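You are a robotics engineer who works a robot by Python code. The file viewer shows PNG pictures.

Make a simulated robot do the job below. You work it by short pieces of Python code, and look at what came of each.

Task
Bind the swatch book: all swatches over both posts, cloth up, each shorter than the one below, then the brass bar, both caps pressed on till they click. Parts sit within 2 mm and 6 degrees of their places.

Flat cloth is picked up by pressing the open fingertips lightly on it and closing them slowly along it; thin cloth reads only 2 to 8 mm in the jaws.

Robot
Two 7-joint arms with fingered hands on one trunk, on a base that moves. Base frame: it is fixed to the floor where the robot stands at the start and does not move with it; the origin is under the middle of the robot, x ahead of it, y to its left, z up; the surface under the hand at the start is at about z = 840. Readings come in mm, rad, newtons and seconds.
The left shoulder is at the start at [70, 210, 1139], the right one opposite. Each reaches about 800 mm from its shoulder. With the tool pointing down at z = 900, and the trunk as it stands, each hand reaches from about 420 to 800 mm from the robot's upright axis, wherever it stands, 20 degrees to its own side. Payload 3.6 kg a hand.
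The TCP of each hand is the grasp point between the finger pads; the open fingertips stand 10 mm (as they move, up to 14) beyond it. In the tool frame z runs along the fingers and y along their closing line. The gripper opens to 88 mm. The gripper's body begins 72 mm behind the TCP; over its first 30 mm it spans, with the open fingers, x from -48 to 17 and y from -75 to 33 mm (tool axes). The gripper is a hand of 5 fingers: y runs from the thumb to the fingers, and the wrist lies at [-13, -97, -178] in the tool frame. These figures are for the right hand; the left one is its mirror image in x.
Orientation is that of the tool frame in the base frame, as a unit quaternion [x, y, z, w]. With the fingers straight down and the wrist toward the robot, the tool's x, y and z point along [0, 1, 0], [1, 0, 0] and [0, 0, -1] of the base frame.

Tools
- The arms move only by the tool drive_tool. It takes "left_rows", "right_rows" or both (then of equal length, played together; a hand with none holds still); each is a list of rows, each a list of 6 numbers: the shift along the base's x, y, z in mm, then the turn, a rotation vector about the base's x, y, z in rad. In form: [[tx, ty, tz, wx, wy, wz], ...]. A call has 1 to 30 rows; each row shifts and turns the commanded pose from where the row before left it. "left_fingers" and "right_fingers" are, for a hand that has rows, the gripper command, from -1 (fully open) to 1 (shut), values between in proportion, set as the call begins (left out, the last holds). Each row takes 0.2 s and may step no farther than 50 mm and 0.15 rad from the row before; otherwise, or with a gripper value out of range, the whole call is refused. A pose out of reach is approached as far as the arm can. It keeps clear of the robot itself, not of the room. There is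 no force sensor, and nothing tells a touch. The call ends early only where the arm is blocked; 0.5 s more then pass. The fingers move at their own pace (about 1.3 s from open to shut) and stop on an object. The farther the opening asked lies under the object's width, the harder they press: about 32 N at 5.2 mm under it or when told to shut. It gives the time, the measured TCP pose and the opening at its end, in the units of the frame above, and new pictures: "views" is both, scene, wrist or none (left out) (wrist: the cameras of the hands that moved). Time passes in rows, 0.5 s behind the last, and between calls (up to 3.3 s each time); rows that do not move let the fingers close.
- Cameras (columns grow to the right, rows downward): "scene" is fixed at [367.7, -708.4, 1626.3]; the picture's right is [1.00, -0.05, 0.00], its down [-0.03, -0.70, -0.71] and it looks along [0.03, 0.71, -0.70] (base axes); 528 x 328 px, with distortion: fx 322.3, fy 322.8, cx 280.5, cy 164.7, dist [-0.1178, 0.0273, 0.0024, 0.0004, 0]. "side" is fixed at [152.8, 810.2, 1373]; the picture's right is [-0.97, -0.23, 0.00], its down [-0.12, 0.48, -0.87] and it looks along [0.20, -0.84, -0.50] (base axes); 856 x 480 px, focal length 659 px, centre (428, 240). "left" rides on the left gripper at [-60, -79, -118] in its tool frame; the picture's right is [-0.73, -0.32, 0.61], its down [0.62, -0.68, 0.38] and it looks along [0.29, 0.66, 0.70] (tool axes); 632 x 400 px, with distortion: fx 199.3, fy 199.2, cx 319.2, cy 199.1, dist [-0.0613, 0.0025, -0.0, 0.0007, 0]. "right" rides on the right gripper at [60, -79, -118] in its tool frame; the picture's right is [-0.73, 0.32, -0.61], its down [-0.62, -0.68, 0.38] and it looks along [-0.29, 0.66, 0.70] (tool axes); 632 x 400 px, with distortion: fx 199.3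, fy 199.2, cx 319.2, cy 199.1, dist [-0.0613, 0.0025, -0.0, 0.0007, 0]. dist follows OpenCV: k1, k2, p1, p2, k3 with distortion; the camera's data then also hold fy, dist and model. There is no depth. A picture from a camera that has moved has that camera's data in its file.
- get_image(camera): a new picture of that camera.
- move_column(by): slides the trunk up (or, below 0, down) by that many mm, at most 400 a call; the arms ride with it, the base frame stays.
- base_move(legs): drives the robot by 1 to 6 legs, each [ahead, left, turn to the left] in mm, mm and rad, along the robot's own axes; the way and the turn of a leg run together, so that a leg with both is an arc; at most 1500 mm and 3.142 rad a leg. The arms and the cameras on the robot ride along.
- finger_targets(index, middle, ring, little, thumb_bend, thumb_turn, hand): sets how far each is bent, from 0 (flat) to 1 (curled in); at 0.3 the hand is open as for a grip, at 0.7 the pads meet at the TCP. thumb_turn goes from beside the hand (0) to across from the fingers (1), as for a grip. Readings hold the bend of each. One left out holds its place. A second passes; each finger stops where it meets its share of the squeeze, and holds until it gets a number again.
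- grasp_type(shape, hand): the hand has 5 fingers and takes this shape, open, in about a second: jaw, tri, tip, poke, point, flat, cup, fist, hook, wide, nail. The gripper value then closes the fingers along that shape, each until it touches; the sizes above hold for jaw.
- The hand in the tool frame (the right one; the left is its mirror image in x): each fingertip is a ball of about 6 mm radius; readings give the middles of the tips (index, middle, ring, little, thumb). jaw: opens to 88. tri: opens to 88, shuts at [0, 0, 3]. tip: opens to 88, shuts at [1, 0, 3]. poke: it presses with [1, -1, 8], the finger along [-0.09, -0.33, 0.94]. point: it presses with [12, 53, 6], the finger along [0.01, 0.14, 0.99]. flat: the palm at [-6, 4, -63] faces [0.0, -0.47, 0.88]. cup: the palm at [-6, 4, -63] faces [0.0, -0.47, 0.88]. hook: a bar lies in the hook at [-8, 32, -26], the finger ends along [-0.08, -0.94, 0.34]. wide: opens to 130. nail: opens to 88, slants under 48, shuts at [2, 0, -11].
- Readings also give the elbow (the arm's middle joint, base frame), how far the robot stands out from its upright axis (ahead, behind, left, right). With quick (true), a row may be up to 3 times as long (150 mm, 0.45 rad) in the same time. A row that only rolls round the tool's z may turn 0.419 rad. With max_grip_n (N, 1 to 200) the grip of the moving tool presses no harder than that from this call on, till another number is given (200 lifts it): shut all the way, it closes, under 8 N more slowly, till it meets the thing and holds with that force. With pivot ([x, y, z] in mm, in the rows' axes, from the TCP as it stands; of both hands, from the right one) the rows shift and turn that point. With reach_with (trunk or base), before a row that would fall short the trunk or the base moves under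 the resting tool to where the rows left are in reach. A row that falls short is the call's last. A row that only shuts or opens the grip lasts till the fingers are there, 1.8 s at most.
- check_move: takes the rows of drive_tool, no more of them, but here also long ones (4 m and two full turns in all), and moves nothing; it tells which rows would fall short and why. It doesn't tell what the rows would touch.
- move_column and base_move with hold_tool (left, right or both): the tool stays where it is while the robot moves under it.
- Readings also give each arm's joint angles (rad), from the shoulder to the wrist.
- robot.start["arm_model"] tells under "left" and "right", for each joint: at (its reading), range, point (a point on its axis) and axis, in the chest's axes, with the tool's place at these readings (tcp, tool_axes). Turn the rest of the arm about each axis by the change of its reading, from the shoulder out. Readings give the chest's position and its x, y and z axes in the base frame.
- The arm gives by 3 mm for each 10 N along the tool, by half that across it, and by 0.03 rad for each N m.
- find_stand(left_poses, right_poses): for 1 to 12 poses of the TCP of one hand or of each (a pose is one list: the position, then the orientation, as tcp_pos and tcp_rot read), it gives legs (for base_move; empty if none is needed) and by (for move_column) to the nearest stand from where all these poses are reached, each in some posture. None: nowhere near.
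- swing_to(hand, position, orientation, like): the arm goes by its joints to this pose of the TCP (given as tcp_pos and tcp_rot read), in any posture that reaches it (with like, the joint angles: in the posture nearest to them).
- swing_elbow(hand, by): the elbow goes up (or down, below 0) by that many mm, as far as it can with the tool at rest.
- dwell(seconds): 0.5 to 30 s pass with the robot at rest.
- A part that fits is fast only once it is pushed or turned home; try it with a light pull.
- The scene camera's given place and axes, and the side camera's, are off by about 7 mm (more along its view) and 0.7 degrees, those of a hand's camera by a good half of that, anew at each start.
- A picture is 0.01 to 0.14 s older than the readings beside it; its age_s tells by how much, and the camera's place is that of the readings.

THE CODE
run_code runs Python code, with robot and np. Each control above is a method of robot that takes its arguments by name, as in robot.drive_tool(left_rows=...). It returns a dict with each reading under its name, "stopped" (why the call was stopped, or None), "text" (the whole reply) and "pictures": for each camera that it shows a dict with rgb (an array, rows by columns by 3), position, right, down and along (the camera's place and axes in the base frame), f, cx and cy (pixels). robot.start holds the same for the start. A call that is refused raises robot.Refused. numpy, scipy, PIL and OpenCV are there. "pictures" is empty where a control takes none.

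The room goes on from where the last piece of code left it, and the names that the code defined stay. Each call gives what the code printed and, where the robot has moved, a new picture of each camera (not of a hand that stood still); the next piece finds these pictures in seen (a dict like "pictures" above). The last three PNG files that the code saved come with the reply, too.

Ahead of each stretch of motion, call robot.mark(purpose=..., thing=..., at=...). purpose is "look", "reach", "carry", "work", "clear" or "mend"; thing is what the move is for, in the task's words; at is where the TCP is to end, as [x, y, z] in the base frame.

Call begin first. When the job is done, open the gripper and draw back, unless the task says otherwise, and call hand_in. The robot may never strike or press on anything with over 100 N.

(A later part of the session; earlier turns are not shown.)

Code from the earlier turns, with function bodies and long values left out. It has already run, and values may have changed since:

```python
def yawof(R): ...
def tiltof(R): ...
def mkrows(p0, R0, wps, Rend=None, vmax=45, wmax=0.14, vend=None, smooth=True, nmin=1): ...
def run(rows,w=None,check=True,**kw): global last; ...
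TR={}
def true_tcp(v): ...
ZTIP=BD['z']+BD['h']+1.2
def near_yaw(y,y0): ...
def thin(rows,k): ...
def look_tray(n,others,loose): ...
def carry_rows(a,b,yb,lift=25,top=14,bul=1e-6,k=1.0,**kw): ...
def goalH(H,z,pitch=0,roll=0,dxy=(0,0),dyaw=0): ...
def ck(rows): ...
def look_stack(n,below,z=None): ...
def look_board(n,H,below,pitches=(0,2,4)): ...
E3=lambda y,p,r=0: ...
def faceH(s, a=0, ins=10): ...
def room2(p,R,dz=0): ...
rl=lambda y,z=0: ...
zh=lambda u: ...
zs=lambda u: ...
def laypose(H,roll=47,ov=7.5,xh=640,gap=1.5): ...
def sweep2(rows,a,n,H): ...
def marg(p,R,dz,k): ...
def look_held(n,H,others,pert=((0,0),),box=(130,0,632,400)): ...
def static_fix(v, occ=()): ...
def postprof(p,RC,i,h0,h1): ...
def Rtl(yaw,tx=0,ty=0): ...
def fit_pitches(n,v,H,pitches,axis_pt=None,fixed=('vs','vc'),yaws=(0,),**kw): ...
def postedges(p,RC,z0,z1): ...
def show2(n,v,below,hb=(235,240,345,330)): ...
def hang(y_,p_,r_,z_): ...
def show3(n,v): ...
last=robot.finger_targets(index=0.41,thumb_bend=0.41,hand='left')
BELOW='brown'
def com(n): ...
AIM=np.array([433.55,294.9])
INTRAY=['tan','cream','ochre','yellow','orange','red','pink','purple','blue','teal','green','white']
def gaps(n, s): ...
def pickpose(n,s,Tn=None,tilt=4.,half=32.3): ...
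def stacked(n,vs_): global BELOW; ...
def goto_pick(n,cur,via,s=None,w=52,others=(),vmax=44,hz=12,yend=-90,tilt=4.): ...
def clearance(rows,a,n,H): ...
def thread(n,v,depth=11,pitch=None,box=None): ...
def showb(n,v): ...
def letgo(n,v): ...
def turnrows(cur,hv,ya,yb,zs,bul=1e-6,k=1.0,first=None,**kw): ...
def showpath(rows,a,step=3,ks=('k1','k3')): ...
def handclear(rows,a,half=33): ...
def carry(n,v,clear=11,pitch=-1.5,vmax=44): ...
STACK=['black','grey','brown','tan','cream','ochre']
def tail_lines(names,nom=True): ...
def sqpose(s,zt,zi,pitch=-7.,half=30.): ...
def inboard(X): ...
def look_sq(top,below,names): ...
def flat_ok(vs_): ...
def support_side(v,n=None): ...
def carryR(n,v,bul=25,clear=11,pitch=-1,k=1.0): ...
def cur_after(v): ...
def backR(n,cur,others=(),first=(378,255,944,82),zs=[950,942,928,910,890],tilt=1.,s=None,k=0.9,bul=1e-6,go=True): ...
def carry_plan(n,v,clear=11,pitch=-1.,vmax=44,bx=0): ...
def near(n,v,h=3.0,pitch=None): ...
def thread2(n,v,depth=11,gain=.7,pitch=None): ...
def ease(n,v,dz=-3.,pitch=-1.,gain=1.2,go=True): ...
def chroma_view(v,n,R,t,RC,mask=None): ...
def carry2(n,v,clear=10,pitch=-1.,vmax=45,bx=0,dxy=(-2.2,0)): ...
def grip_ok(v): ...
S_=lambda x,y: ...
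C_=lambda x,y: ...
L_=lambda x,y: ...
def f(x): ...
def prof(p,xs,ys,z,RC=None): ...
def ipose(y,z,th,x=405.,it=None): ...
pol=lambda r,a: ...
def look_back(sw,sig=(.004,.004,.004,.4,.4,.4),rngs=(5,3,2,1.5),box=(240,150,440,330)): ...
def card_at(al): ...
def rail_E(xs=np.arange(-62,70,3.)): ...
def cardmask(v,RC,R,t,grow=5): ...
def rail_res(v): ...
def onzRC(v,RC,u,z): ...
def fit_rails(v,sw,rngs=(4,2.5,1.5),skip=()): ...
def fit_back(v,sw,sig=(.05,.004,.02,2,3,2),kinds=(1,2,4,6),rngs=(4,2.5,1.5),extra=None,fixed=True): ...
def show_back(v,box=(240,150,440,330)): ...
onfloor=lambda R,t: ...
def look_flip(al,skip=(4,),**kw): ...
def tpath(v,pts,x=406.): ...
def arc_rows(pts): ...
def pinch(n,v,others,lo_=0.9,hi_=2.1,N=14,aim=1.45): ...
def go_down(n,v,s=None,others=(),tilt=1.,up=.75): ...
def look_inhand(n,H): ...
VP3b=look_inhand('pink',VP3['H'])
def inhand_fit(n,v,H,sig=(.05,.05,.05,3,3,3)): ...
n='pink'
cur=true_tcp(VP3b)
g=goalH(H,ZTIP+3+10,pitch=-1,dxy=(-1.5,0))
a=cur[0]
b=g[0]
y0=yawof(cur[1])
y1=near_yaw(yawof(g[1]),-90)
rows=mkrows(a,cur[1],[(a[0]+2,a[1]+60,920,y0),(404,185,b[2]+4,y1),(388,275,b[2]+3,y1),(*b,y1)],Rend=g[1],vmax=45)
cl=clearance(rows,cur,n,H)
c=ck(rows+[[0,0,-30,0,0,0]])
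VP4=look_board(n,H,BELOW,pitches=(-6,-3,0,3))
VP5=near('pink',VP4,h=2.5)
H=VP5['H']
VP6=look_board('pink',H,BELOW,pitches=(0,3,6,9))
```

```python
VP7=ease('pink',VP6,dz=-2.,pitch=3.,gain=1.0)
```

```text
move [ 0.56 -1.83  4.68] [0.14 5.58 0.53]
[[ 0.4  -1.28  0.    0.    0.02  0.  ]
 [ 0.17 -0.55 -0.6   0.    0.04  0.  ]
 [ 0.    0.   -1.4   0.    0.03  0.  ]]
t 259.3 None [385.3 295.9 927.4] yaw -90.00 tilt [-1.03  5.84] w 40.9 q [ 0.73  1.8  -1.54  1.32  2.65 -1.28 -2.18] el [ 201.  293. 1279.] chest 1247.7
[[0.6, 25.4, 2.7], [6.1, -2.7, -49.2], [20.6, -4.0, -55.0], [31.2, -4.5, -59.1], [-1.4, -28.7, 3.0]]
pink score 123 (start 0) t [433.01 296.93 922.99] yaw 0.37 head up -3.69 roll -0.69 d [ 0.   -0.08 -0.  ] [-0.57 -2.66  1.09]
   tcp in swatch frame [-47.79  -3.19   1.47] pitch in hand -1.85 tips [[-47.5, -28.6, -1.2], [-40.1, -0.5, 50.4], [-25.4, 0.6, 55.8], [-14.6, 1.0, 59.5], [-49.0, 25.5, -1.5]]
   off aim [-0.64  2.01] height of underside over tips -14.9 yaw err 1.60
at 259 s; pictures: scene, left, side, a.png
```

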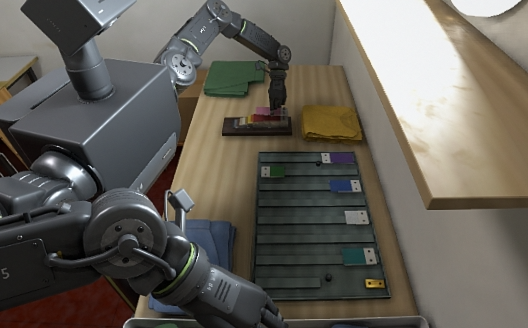

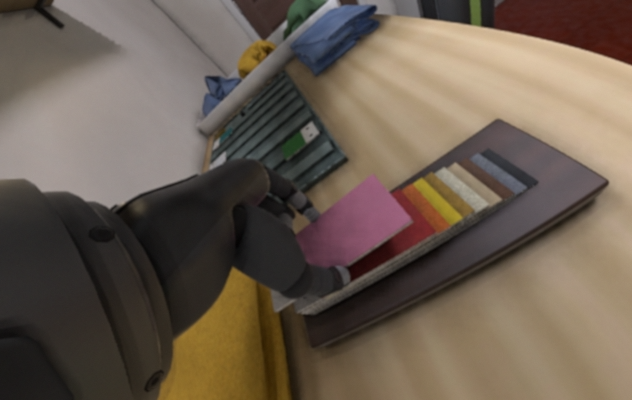

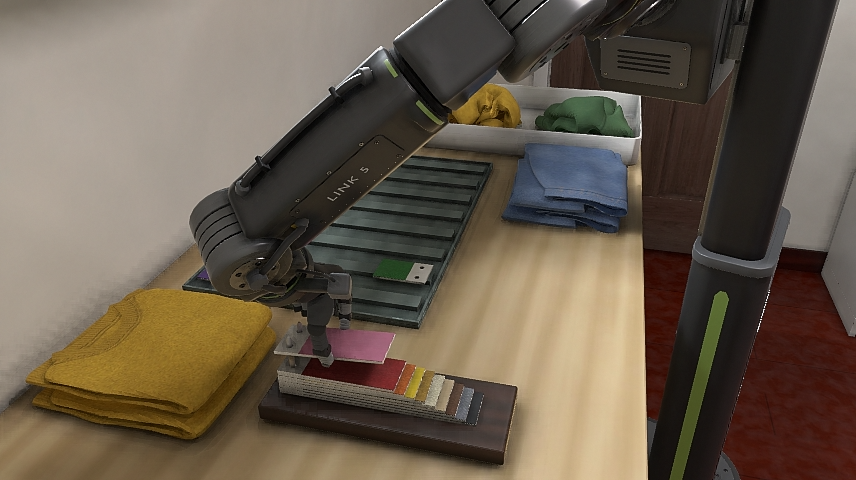

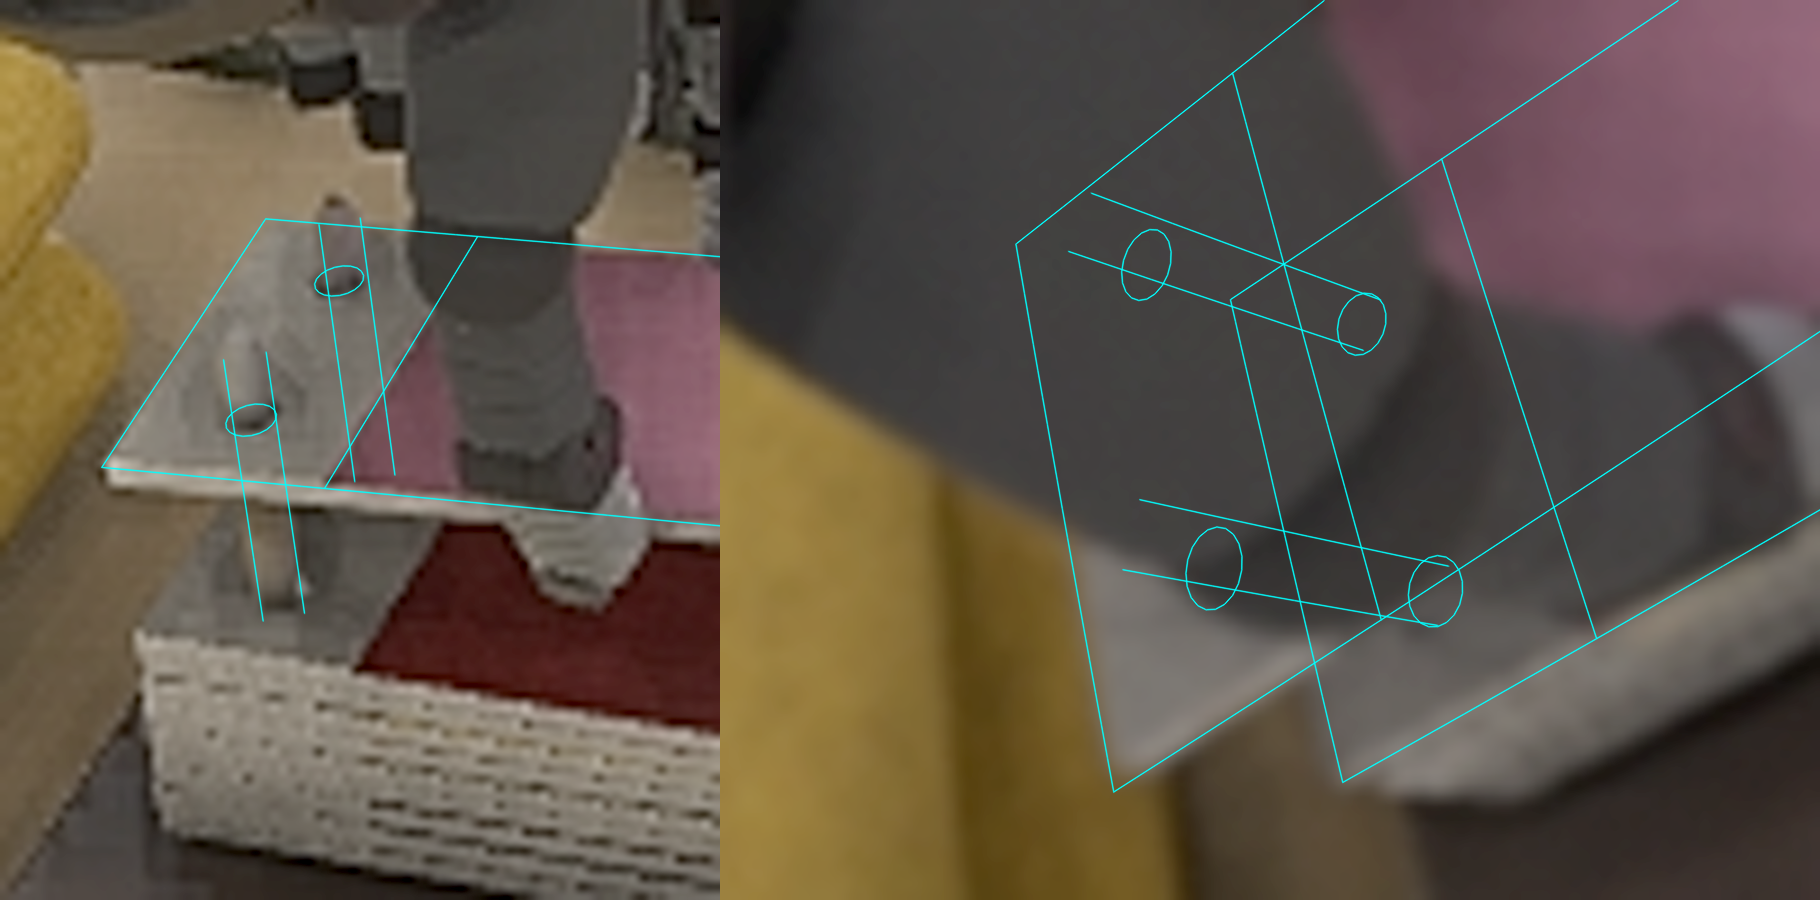

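```python
vs_=letgo('pink',VP7)
```

```text
t 260.7 None [385.3 296.4 927.5] yaw -90.00 tilt [-0.92  5.84] w 54.5 q [ 0.73  1.8  -1.54  1.31  2.65 -1.28 -2.18] el [ 206.  294. 1280.] chest 1247.7
pink t [434.91 293.42 894.55] yaw 0.72 head up -0.01 roll 0.06 sd [0.17 0.16 0.4  0.26 0.4  0.27] n [(115, 0)] med 0.69
at 261 s; pictures: scene, left, side, a.png
```

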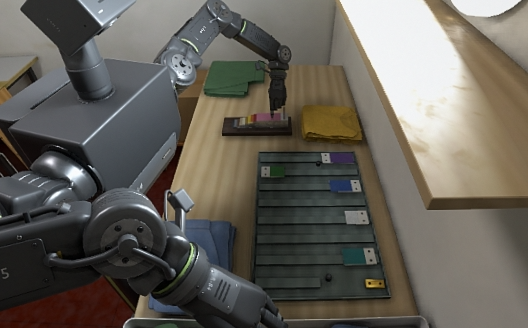

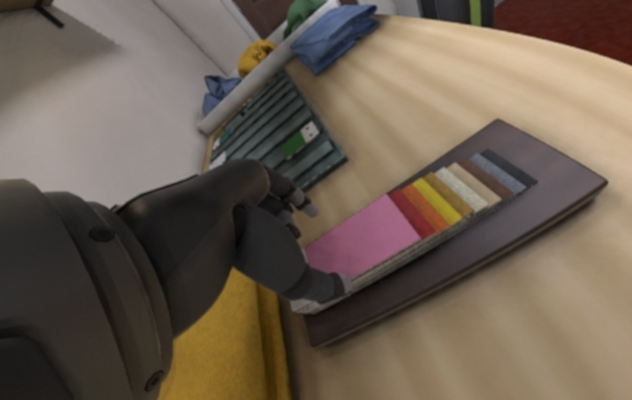

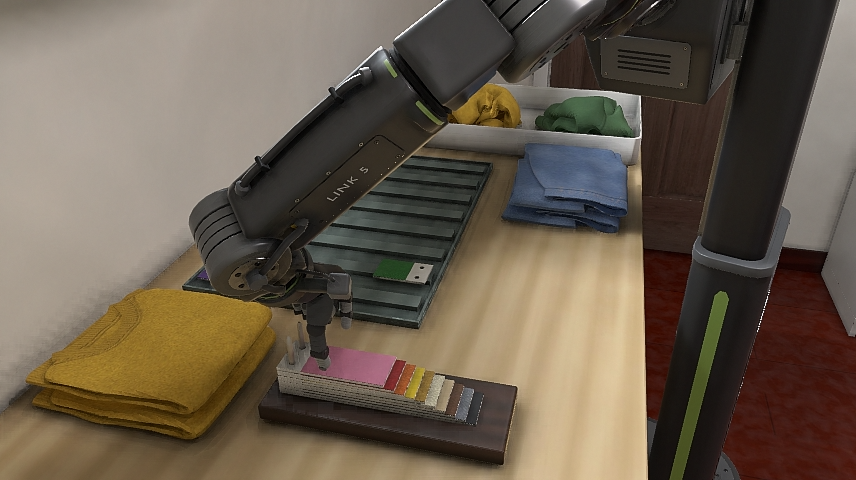

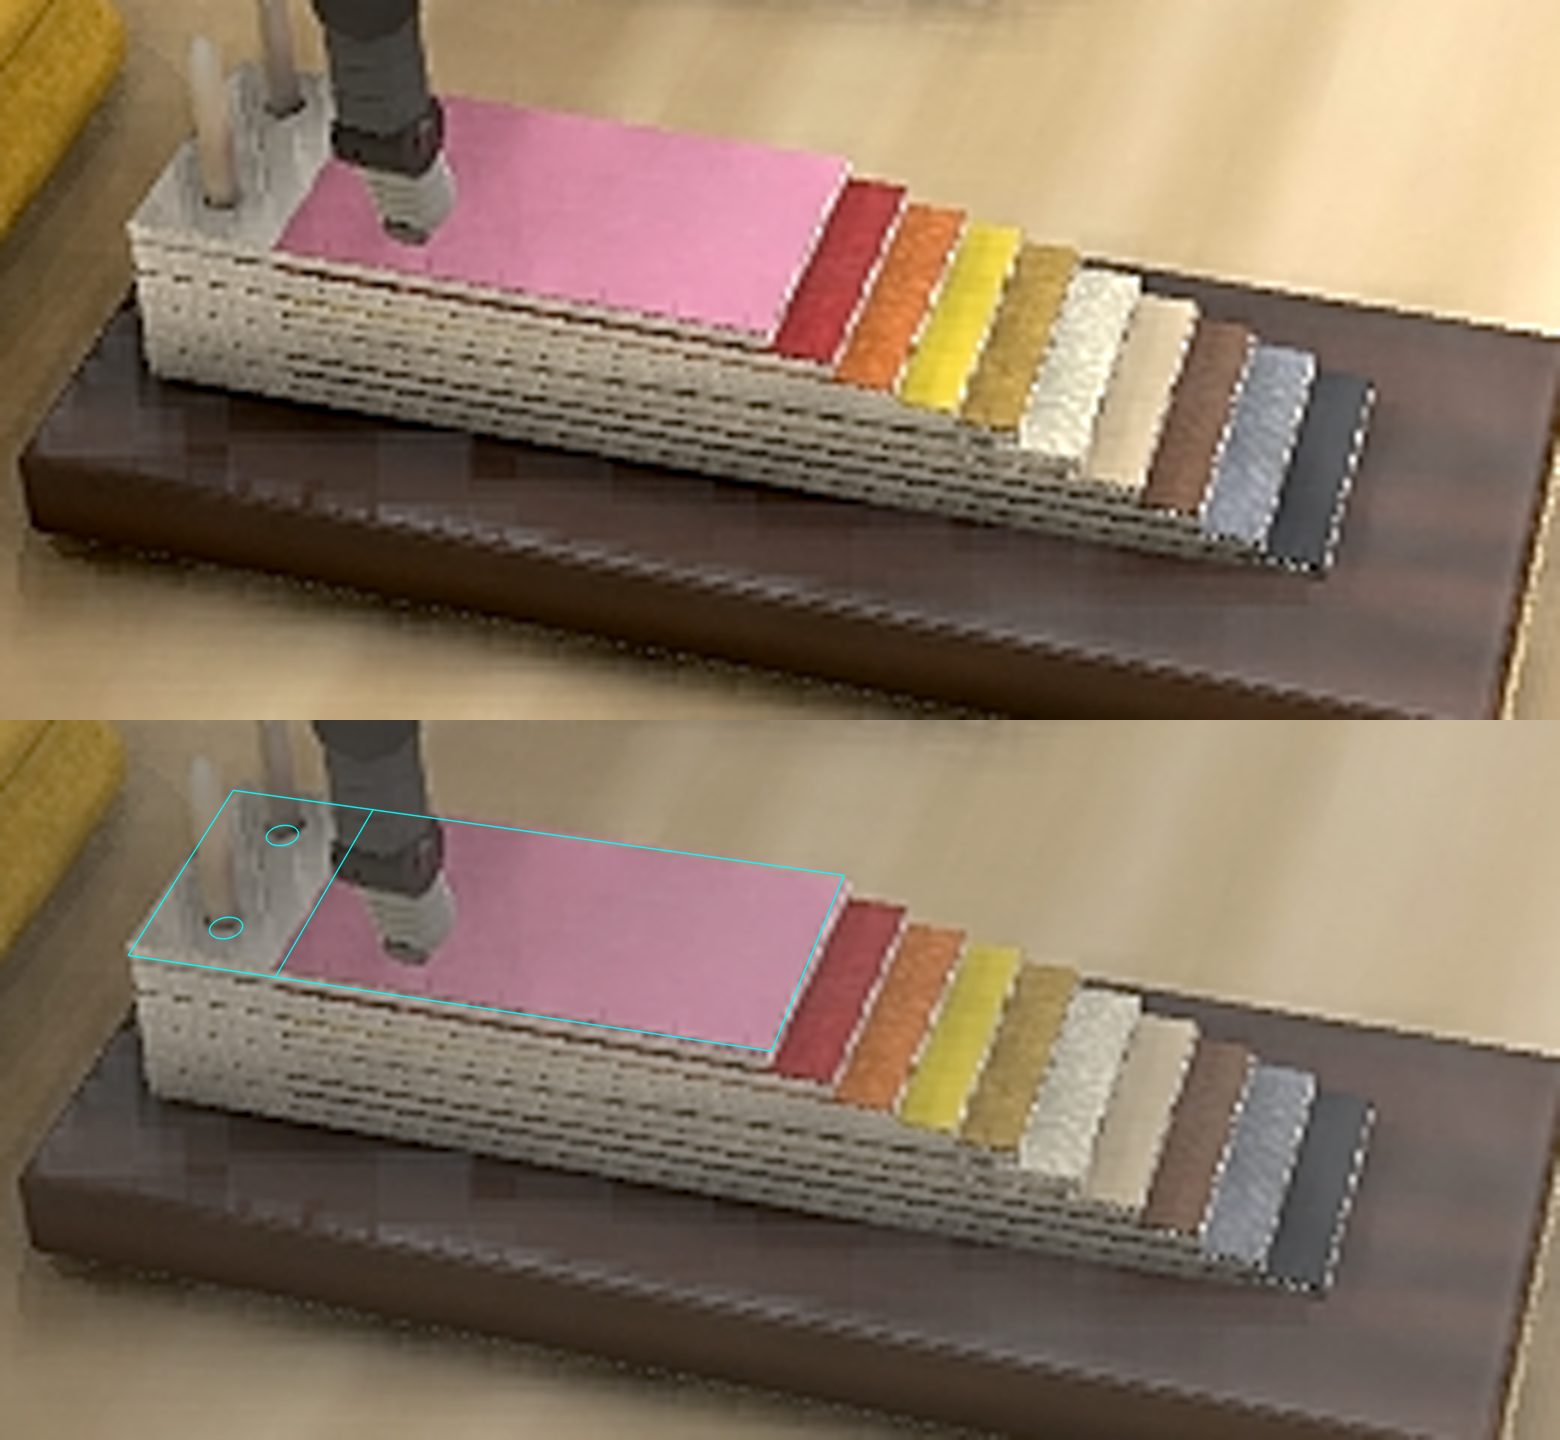

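```python
stacked('pink',vs_); STACK.append('pink')
for k,n in enumerate(STACK):
    R_,t_=TR[n]; TR[n]=(R_,np.r_[(t_[:2]+AIM)/2,863.6+3.2*(k+1)])
def stacked(n,vs_):
    global BELOW
    z=TR[BELOW][1][2]+3.2; Rs,ts=vs_['sw']; xy=ts[:2]+[-.3,(ts[2]-z)*1.0]; xy=AIM+np.clip(xy-AIM,-.5,.5)
    TR[n]=(E3(np.degrees(np.arctan2(Rs[1,0],Rs[0,0])),0,0),np.r_[xy,z]); BELOW=n; STACK.append(n)
def letgo(n,v):
    robot.mark(purpose='clear',thing=n+' swatch',at=[float(x) for x in true_tcp(v)[0]])
    run([[0,0,0,0,0,0]],w=53,check=False)
    return look_stack(n,BELOW,z=TR[BELOW][1][2]+3.2)
cur=cur_after(VP7); n='purple'; CURN=n; s=com(n)+1.5; print(gaps(n,s),cur[0])
g=pickpose(n,s,tilt=0.); hv=g[0]+[0,0,11]
via=[(388,240,930,-90.5),(450,170,930,-91),(580,108,895,-91.5)]
rows=mkrows(cur[0],cur[1],via+[(*hv,near_yaw(yawof(g[1]),-90))],Rend=g[1],vmax=46); hc=handclear(rows,cur); print(len(rows),hc,ck(rows+[[0,0,-12,0,0,0]])); showpath(rows,cur,2,ks=('k1',))
# the carry that would follow
Hn=(g[1].T@TR[n][0],g[1].T@(TR[n][1]-g[0])); gb=goalH(Hn,ZTIP+13,pitch=-1)
for bul in (1e-6,-20,25):
    r2=carry_rows(g,gb,90,lift=22,top=8,wmax=0.145,bul=bul); print(bul,len(r2),clearance(r2,g,n,Hn),handclear(r2,g,27))
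showpath(carry_rows(g,gb,90,lift=22,top=8,wmax=0.145),g,3,ks=('k1',))
```

```text
[30.0, 30.0] [385.01 293.63 928.18]
10 (21.4, array([385., 288., 928.])) OK
[388. 244. 930.] -90 ['k1 psi -1.40..0.35 best 0.27 q [ 0.8  1.8 -1.5  1.5  2.6 -1.1 -2. ] el [ 194.  296. 1288.]']
[437. 180. 930.] -91 ['k1 psi -1.57..0.44 best 0.35 q [ 0.8  1.7 -1.4  1.6  2.5 -1.1 -1.8] el [ 218.  292. 1267.]']
[507. 137. 921.] -91 ['k1 psi -1.05..0.26 best 0.24 q [-0.9  1.8  0.2  1.5  2.6 -1.  -1.8] el [ 291.  261. 1267.]']
[580. 108. 895.] -91 []
[612. 100. 871.] -92 []
1e-06 25 (10.0, array([391., 296., 950.])) (11.6, array([428., 291., 958.]))
-20 25 (10.0, array([391., 296., 950.])) (11.7, array([430., 289., 958.]))
25 25 (10.0, array([391., 296., 950.])) (12.4, array([433., 291., 958.]))
[619. 104. 905.] -79 []
[624. 117. 923.] -55 ['k1 psi -0.44..0.09 best 0.08 q [-1.1  2.2  0.   1.3 -2.7 -0.6 -1.9] el [ 374.  181. 1308.]']
[622. 148. 943.] -31 ['k1 psi -1.13..0.17 best 0.32 q [-0.8  1.9  0.1  1.5  2.5 -0.3 -0.7] el [ 313.  243. 1295.]']
[605. 187. 957.] -7 ['k1 psi -1.31..0.17 best 0.86 q [ 0.1  1.6 -0.5  1.7  1.3 -0.5  0.5] el [ 254.  280. 1257.]']
[571. 227. 958.] 18 ['k1 psi -1.57..0.17 best 0.72 q [ 0.5  1.7 -1.   1.8  0.9 -0.7  1.2] el [ 232.  287. 1278.]']
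[521. 263. 958.] 42 ['k1 psi -2.01..0.17 best 0.59 q [ 0.1  1.9 -0.8  1.9  0.8 -0.8  1.8] el [ 235.  276. 1330.]']
[458. 285. 958.] 66 ['k1 psi -1.40..0.00 best 0.47 q [ 0.   2.  -0.9  2.   0.9 -0.9  2.3] el [ 237.  264. 1363.]']
[397. 295. 956.] 87 ['k1 psi -1.05..0.00 best 0.38 q [-0.1  2.1 -0.9  2.1  1.  -1.   2.6] el [ 248.  247. 1388.]']
[391. 296. 950.] 89 ['k1 psi -1.05..0.00 best 0.37 q [-0.1  2.1 -0.9  2.1  1.  -1.   2.6] el [ 249.  249. 1383.]']
at 261 s; pictures: scene, side
```

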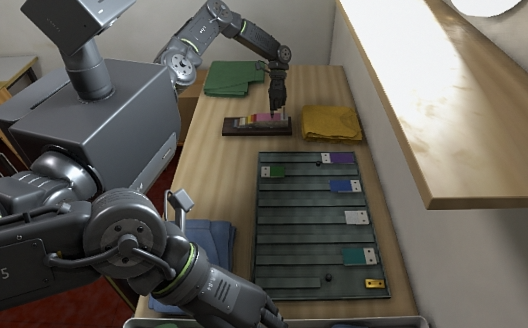

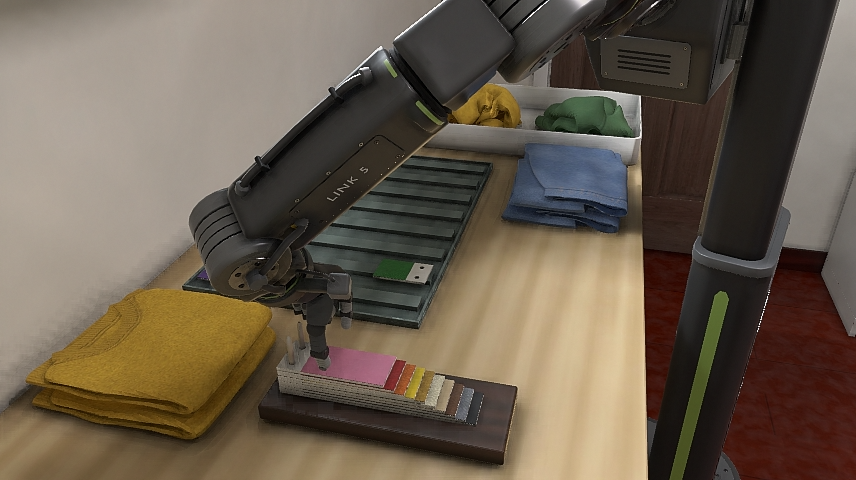

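```python
am=robot.start['arm_model']['left']; print([ (j.get('range')) for j in (am['joints'] if 'joints' in am else am.values()) if isinstance(j,dict)])
for yw in (-92,88):
    for tl in (0,-6):
        for dz in (0,-40):
            R=Rtl(yw,0,tl); print(yw,tl,dz); [print('   ',s_) for s_ in room2(np.array([613,99.5,860.]),R,dz)]
```

```text
[]
-92 0 0
    k2 psi -1.83..0.70 best 0.30 q [ 1.4  1.  -2.2  0.8 -0.3  1.1  1.1] el [ 383.  170. 1194.]
    k3 psi -1.83..0.70 best 0.25 q [ 1.2  1.  -1.8  0.8  2.5 -1.2 -1.9] el [ 372.  179. 1176.]
-92 0 -40
    k2 psi -1.75..0.61 best 0.30 q [ 1.5  1.1 -2.2  0.9 -0.4  1.1  1.2] el [ 374.  188. 1220.]
    k3 psi -1.75..0.61 best 0.26 q [ 1.4  1.1 -1.9  0.9  2.5 -1.2 -1.8] el [ 365.  195. 1205.]
-92 -6 0
    k2 psi -2.09..0.87 best 0.44 q [ 1.4  1.1 -2.1  1.  -0.4  1.   1.1] el [ 367.  193. 1200.]
    k3 psi -2.09..0.87 best 0.38 q [ 1.1  1.1 -1.6  1.   2.4 -1.  -1.9] el [ 352.  201. 1176.]
-92 -6 -40
    k2 psi -2.01..0.79 best 0.42 q [ 1.5  1.2 -2.1  1.1 -0.5  1.   1.2] el [ 356.  209. 1222.]
    k3 psi -2.01..0.79 best 0.37 q [ 1.3  1.2 -1.7  1.1  2.4 -1.  -1.8] el [ 346.  215. 1203.]
88 0 0
    k2 psi -1.05..2.44 best 0.22 q [ 1.5 -0.2  2.3  1.3  0.5  0.6 -1.6] el [ 415. -131. 1223.]
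    k3 psi -1.05..2.44 best 0.19 q [ 1.5 -0.2  2.2  1.3 -2.5 -0.6  1.4] el [ 410. -138. 1213.]
88 0 -40
    k2 psi -0.96..2.36 best 0.21 q [ 1.7 -0.2  2.4  1.4  0.3  0.6 -1.6] el [ 415. -131. 1264.]
    k3 psi -0.96..2.36 best 0.19 q [ 1.6 -0.2  2.3  1.4 -2.6 -0.6  1.4] el [ 411. -140. 1253.]
88 -6 0
    k2 psi -1.13..2.53 best 0.19 q [ 1.6 -0.2  2.3  1.4  0.5  0.4 -1.6] el [ 410. -140. 1227.]
    k3 psi -1.13..2.53 best 0.19 q [ 1.6 -0.2  2.3  1.4 -2.6 -0.4  1.5] el [ 410. -140. 1227.]
88 -6 -40
    k2 psi -1.05..2.44 best 0.19 q [ 1.7 -0.2  2.4  1.5  0.4  0.4 -1.6] el [ 411. -140. 1268.]
    k3 psi -1.05..2.44 best 0.15 q [ 1.7 -0.2  2.3  1.5 -2.6 -0.4  1.4] el [ 407. -149. 1256.]
at 261 s; pictures: none, as the robot has not moved
```

```python
g=pickpose(n,s,tilt=-2.); hv=g[0]+[0,0,11]
rows=mkrows(cur[0],cur[1],via+[(*hv,near_yaw(yawof(g[1]),-90))],Rend=g[1],vmax=46)
Hn=(g[1].T@TR[n][0],g[1].T@(TR[n][1]-g[0])); gb=goalH(Hn,ZTIP+13,pitch=-1)
r2=carry_rows(g,gb,90,lift=22,top=10,wmax=0.145,bul=1e-6)
c=ck(rows+[[0,0,-11,0,0,0]]+thin(r2,2)+[[0,0,-25,0,0,0]]); print(c); assert c=='OK'
VU1=goto_pick(n,cur,via,s=s,others=['blue'],tilt=-2.,vmax=46,hz=11)
```

```text
OK
10 rows
t 263.3 None [613.1 101.2 870.5] yaw -91.49 tilt [-0.93 -1.36] w 52.8 q [ 0.91  1.08 -1.21  0.9   2.19 -1.22 -1.77] el [ 346.  196. 1155.] chest 1248.8
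d [ 0.08  0.   -0.  ] [ 0.08 -1.57  2.19] sd [0.42 0.67 0.4 ] true tcp [611.05  99.84 871.88] {'purple': (79, 2, [0.0, 2.4, -1.3]), 'blue': (48, 0, [0.0, 0.0, -0.0])}
tcp in swatch frame [-40.97   1.14  13.15] tips [[-41.6, 33.6, 10.2], [-46.6, -2.6, 53.2], [-60.7, -5.6, 60.3], [-69.1, -6.0, 66.8], [-39.8, -31.5, 10.3]]
at 263 s; pictures: scene, left, side, a.png
```

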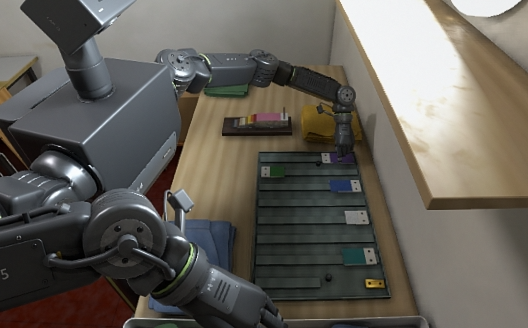

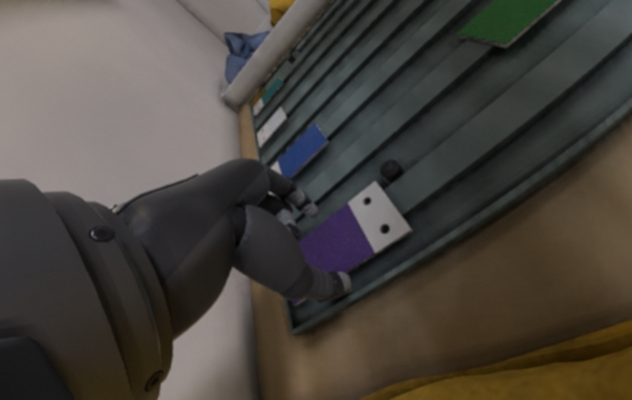

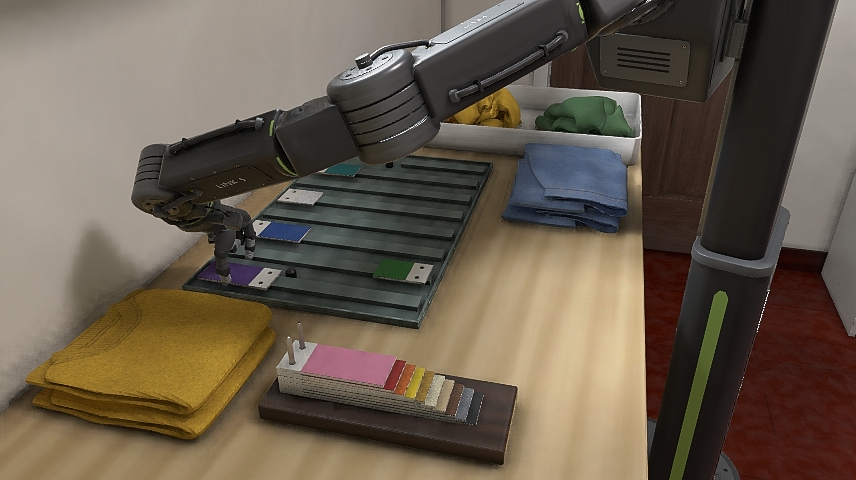

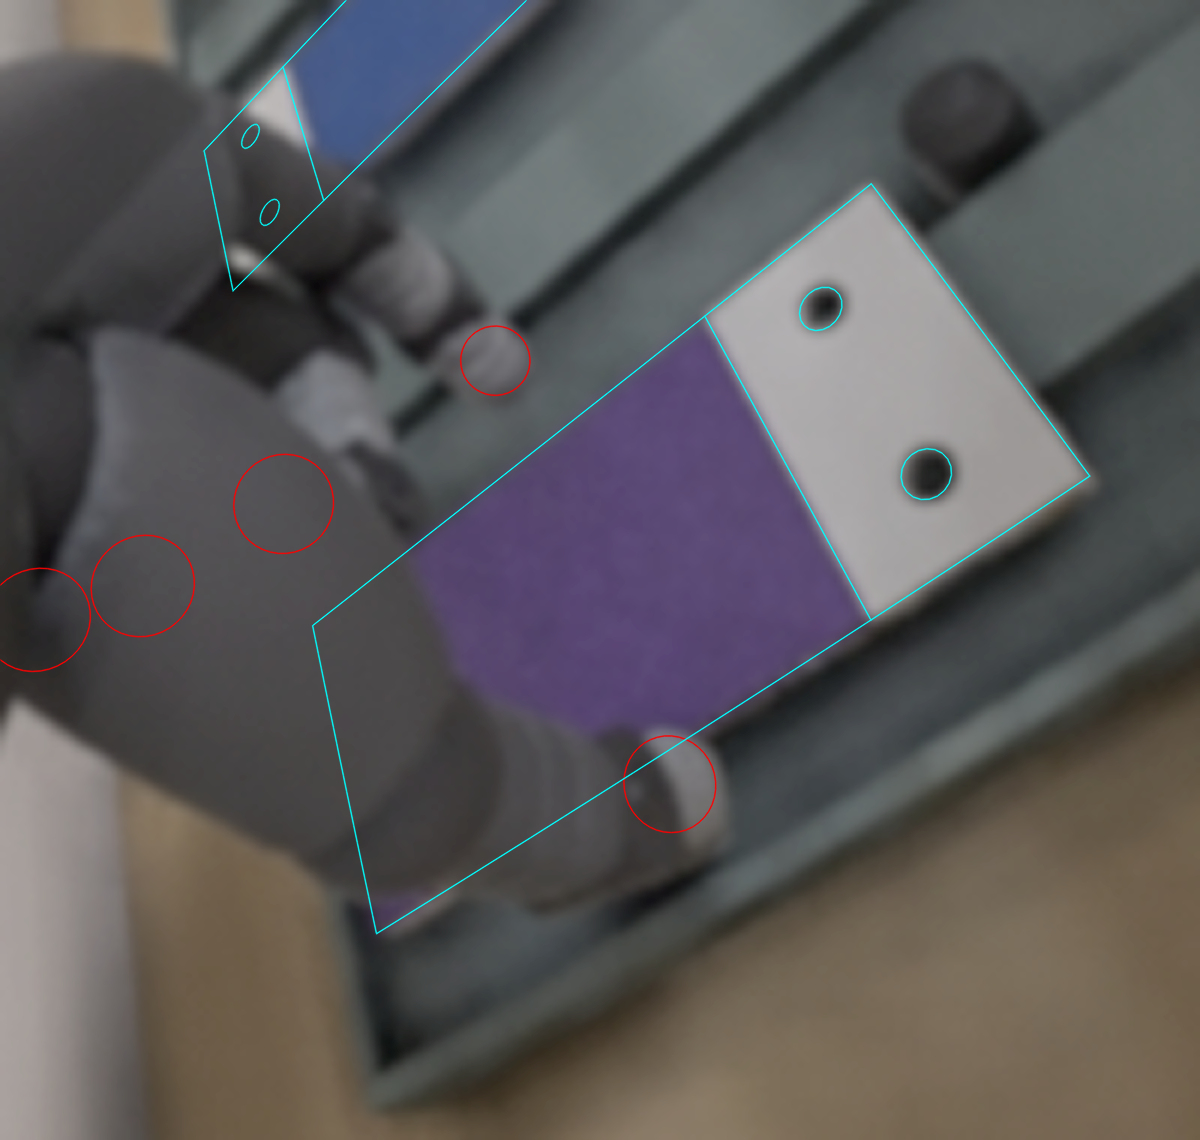

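```python
def pinch(n,v,others,lo_=0.6,hi_=1.7,N=14,aim=1.15):
    dz=true_tcp(v)[0][2]-858.7
    if not lo_<dz<hi_:
        print('height off',dz); run([[0,0,float((aim-dz)*.95),0,0,0],[0]*6,[0]*6]); v=look_tray(n,list(others),(n,))
    dz=true_tcp(v)[0][2]-858.7
    if not lo_-.1<dz<hi_+.1: globals()['VLAST']=v; raise RuntimeError('height')
    TR[n]=v['sw']
    run([[0,0,0,0,0,0]],w=39,max_grip_n=N); print(last['left_fingertips'])
    v=look_tray(n,list(others),(n,)); v['Hh']=inhand_fit(n,v,v['H'],sig=(.03,.003,.03,3,3,.5))
    return v
VU2=go_down('purple',VU1,s=com('purple')+1.5,others=['blue'],tilt=-2.,up=.2)
```

```text
move [  1.39   1.07 -11.75]
t 264.7 None [613.6 101.4 859.9] yaw -92.75 tilt [-1.19 -2.03] w 51.6 q [ 0.9   1.04 -1.2   0.83  2.2  -1.24 -1.84] el [ 352.  184. 1149.] chest 1248.8
d [ 0.25  0.   -0.02] [-1.69 -0.1   2.19] sd [0.42 0.7  0.38] true tcp [612.2  101.17 860.73] {'purple': (73, 2, [-0.0, -0.2, -0.0]), 'blue': (58, 0, [0.0, 0.0, -0.0])}
tcp in swatch frame [-42.08  -0.44   2.  ] tips [[-42.0, 32.0, -0.8], [-47.2, -4.3, 42.1], [-61.3, -6.9, 49.4], [-69.7, -7.1, 56.0], [-42.4, -32.0, -1.2]]
at 265 s; pictures: scene, left, side, a.png
```

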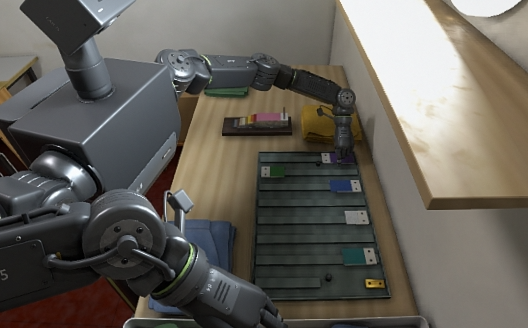

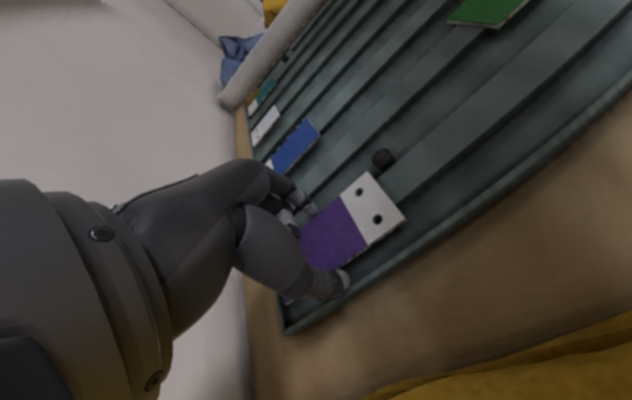

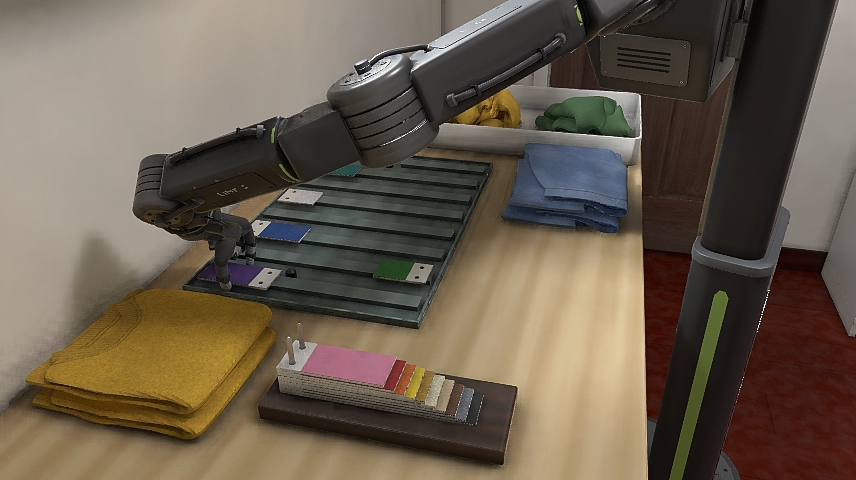

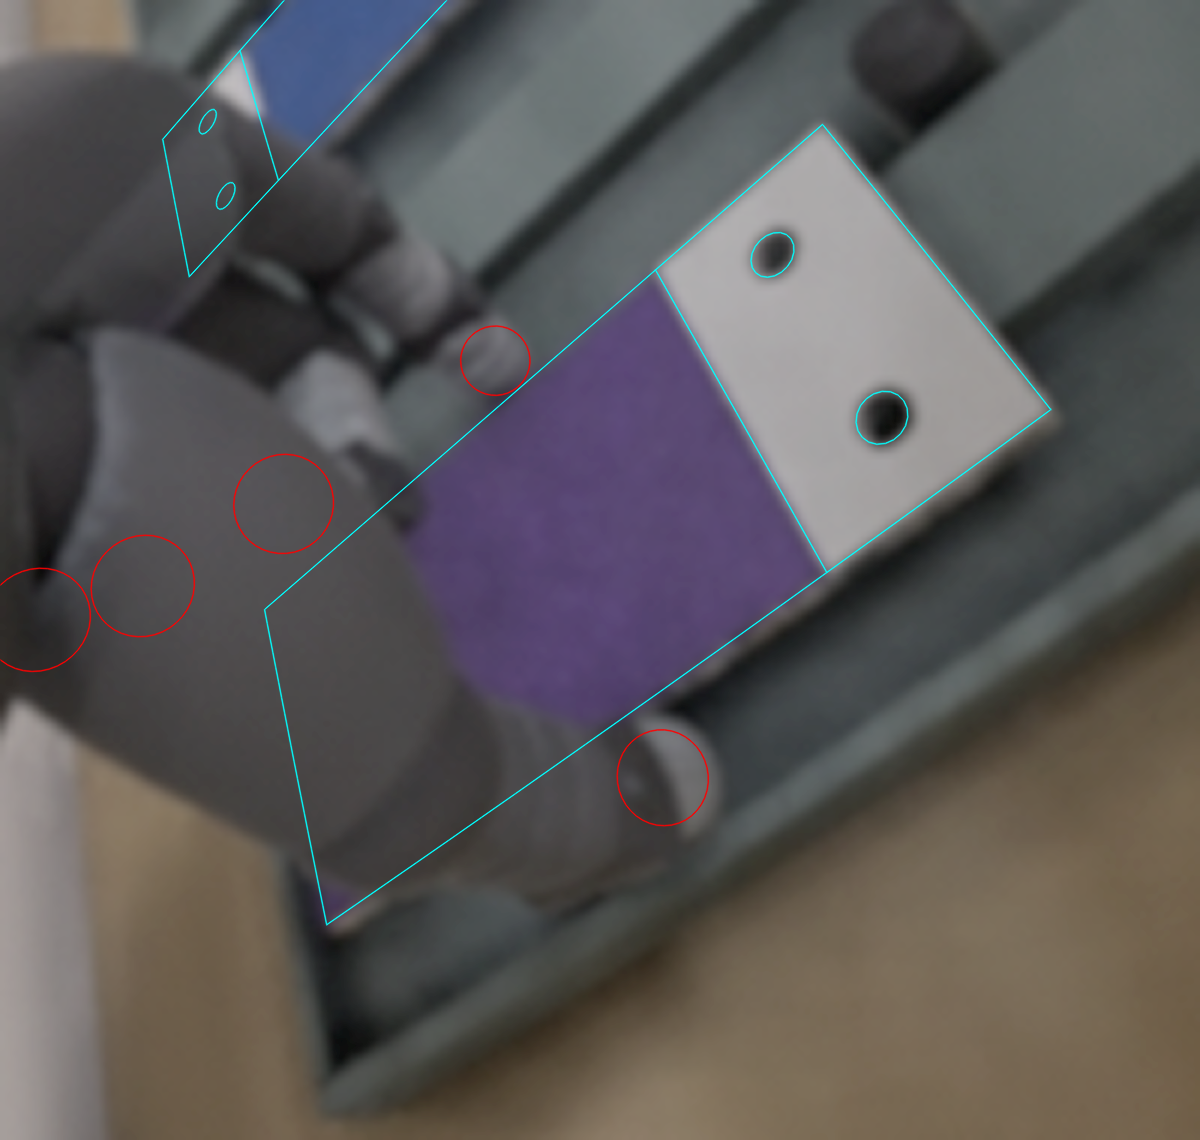

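```python
run([[0.3,-1.5,-0.6,0,0,0],[0]*6])
VU2=look_tray('purple',['blue'],('purple',)); _=inhand_fit('purple',VU2,VU2['H'],sig=(.004,.004,.03,3,3,3))
```

```text
t 265.6 None [613.5 101.3 859.1] yaw -92.87 tilt [-1.2  -2.26] w 51.6 q [ 0.9   1.04 -1.2   0.83  2.19 -1.24 -1.84] el [ 352.  184. 1149.] chest 1249.2
d [ 0.31 -0.   -0.02] [-1.3  -0.68  3.72] sd [0.42 0.71 0.38] true tcp [612.24 100.28 859.86] {'purple': (74, 2, [-0.2, 0.2, 0.0]), 'blue': (58, 0, [0.0, 0.0, -0.0])}
tcp in swatch frame [-42.33   0.9    1.13] tips [[-42.2, 33.3, -1.6], [-47.4, -3.0, 41.2], [-61.5, -5.6, 48.6], [-69.9, -5.9, 55.2], [-42.1, -32.0, -0.8]]
purple 43 tcp in card [-42.32   1.06   1.09] nominal tips z [-1.56 -1.67] pitch 2.4 sd [0.21 0.21 0.16 0.12 0.27 0.43]
at 266 s; pictures: scene, side, a.png
```

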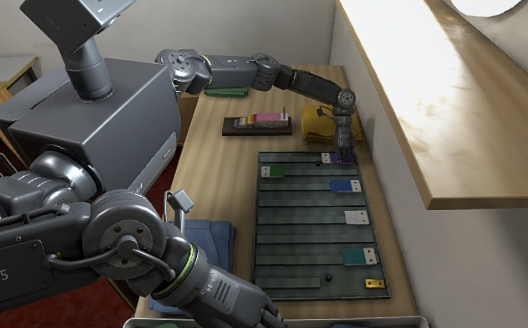

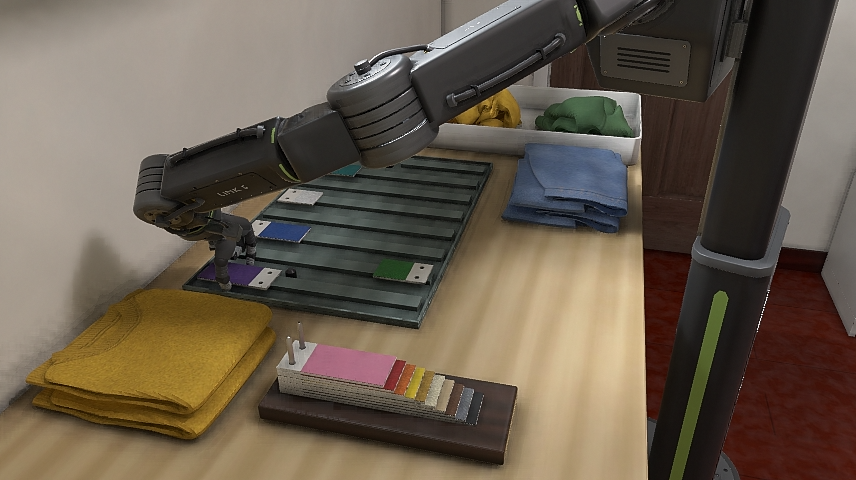

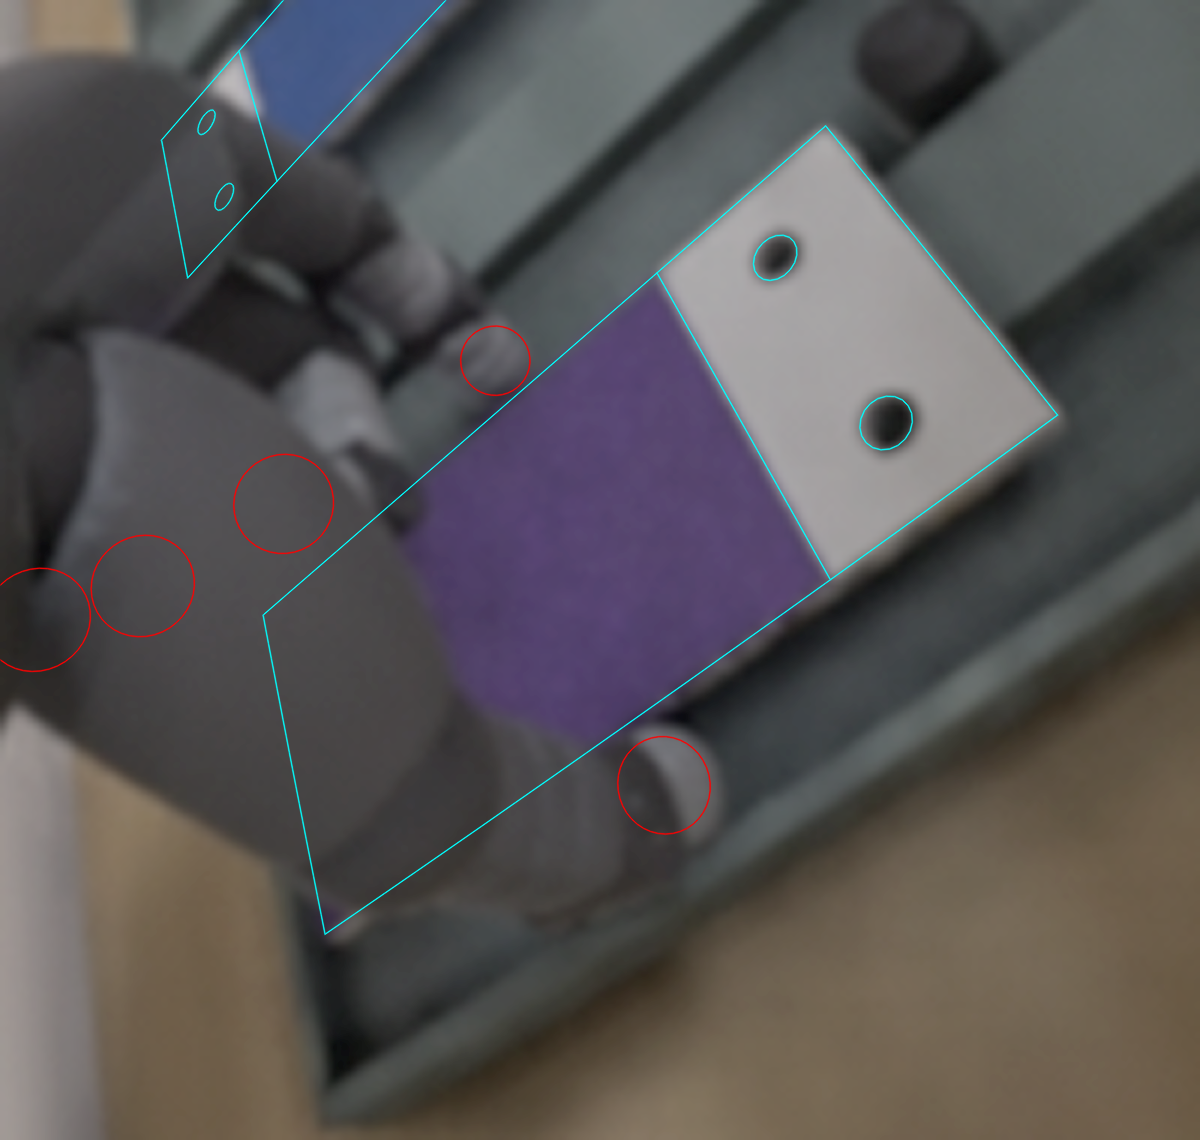

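```python
VU3=pinch('purple',VU2,['blue'])
```

```text
t 267.0 None [614.7 101.2 856.9] yaw -92.87 tilt [-1.43 -2.14] w 40.3 q [ 0.9   1.04 -1.2   0.83  2.2  -1.24 -1.84] el [ 352.  184. 1149.] chest 1250.1
[[-0.4, 26.1, 3.0], [6.9, -3.0, -45.7], [19.5, -5.7, -51.0], [30.3, -6.9, -55.7], [0.0, -27.5, 0.9]]
d [ 0.23  0.04 -0.02] [-1.13 -0.75  2.21] sd [0.42 0.71 0.37] true tcp [612.34  99.63 858.5 ] {'purple': (74, 2, [-0.2, -0.6, -0.0]), 'blue': (58, 0, [0.0, 0.0, -0.0])}
tcp in swatch frame [-42.67   0.91  -0.22] tips [[-42.4, 27.1, -2.8], [-47.8, -2.8, 45.7], [-60.2, -5.6, 51.4], [-70.8, -6.9, 56.5], [-42.7, -26.6, -1.6]]
purple 44 tcp in card [-42.69   1.17  -0.3 ] nominal tips z [-2.65 -3.36] pitch 2.3 sd [0.37 0.16 0.18 0.12 0.3  0.41]
at 267 s; pictures: scene, left, side, a.png
```

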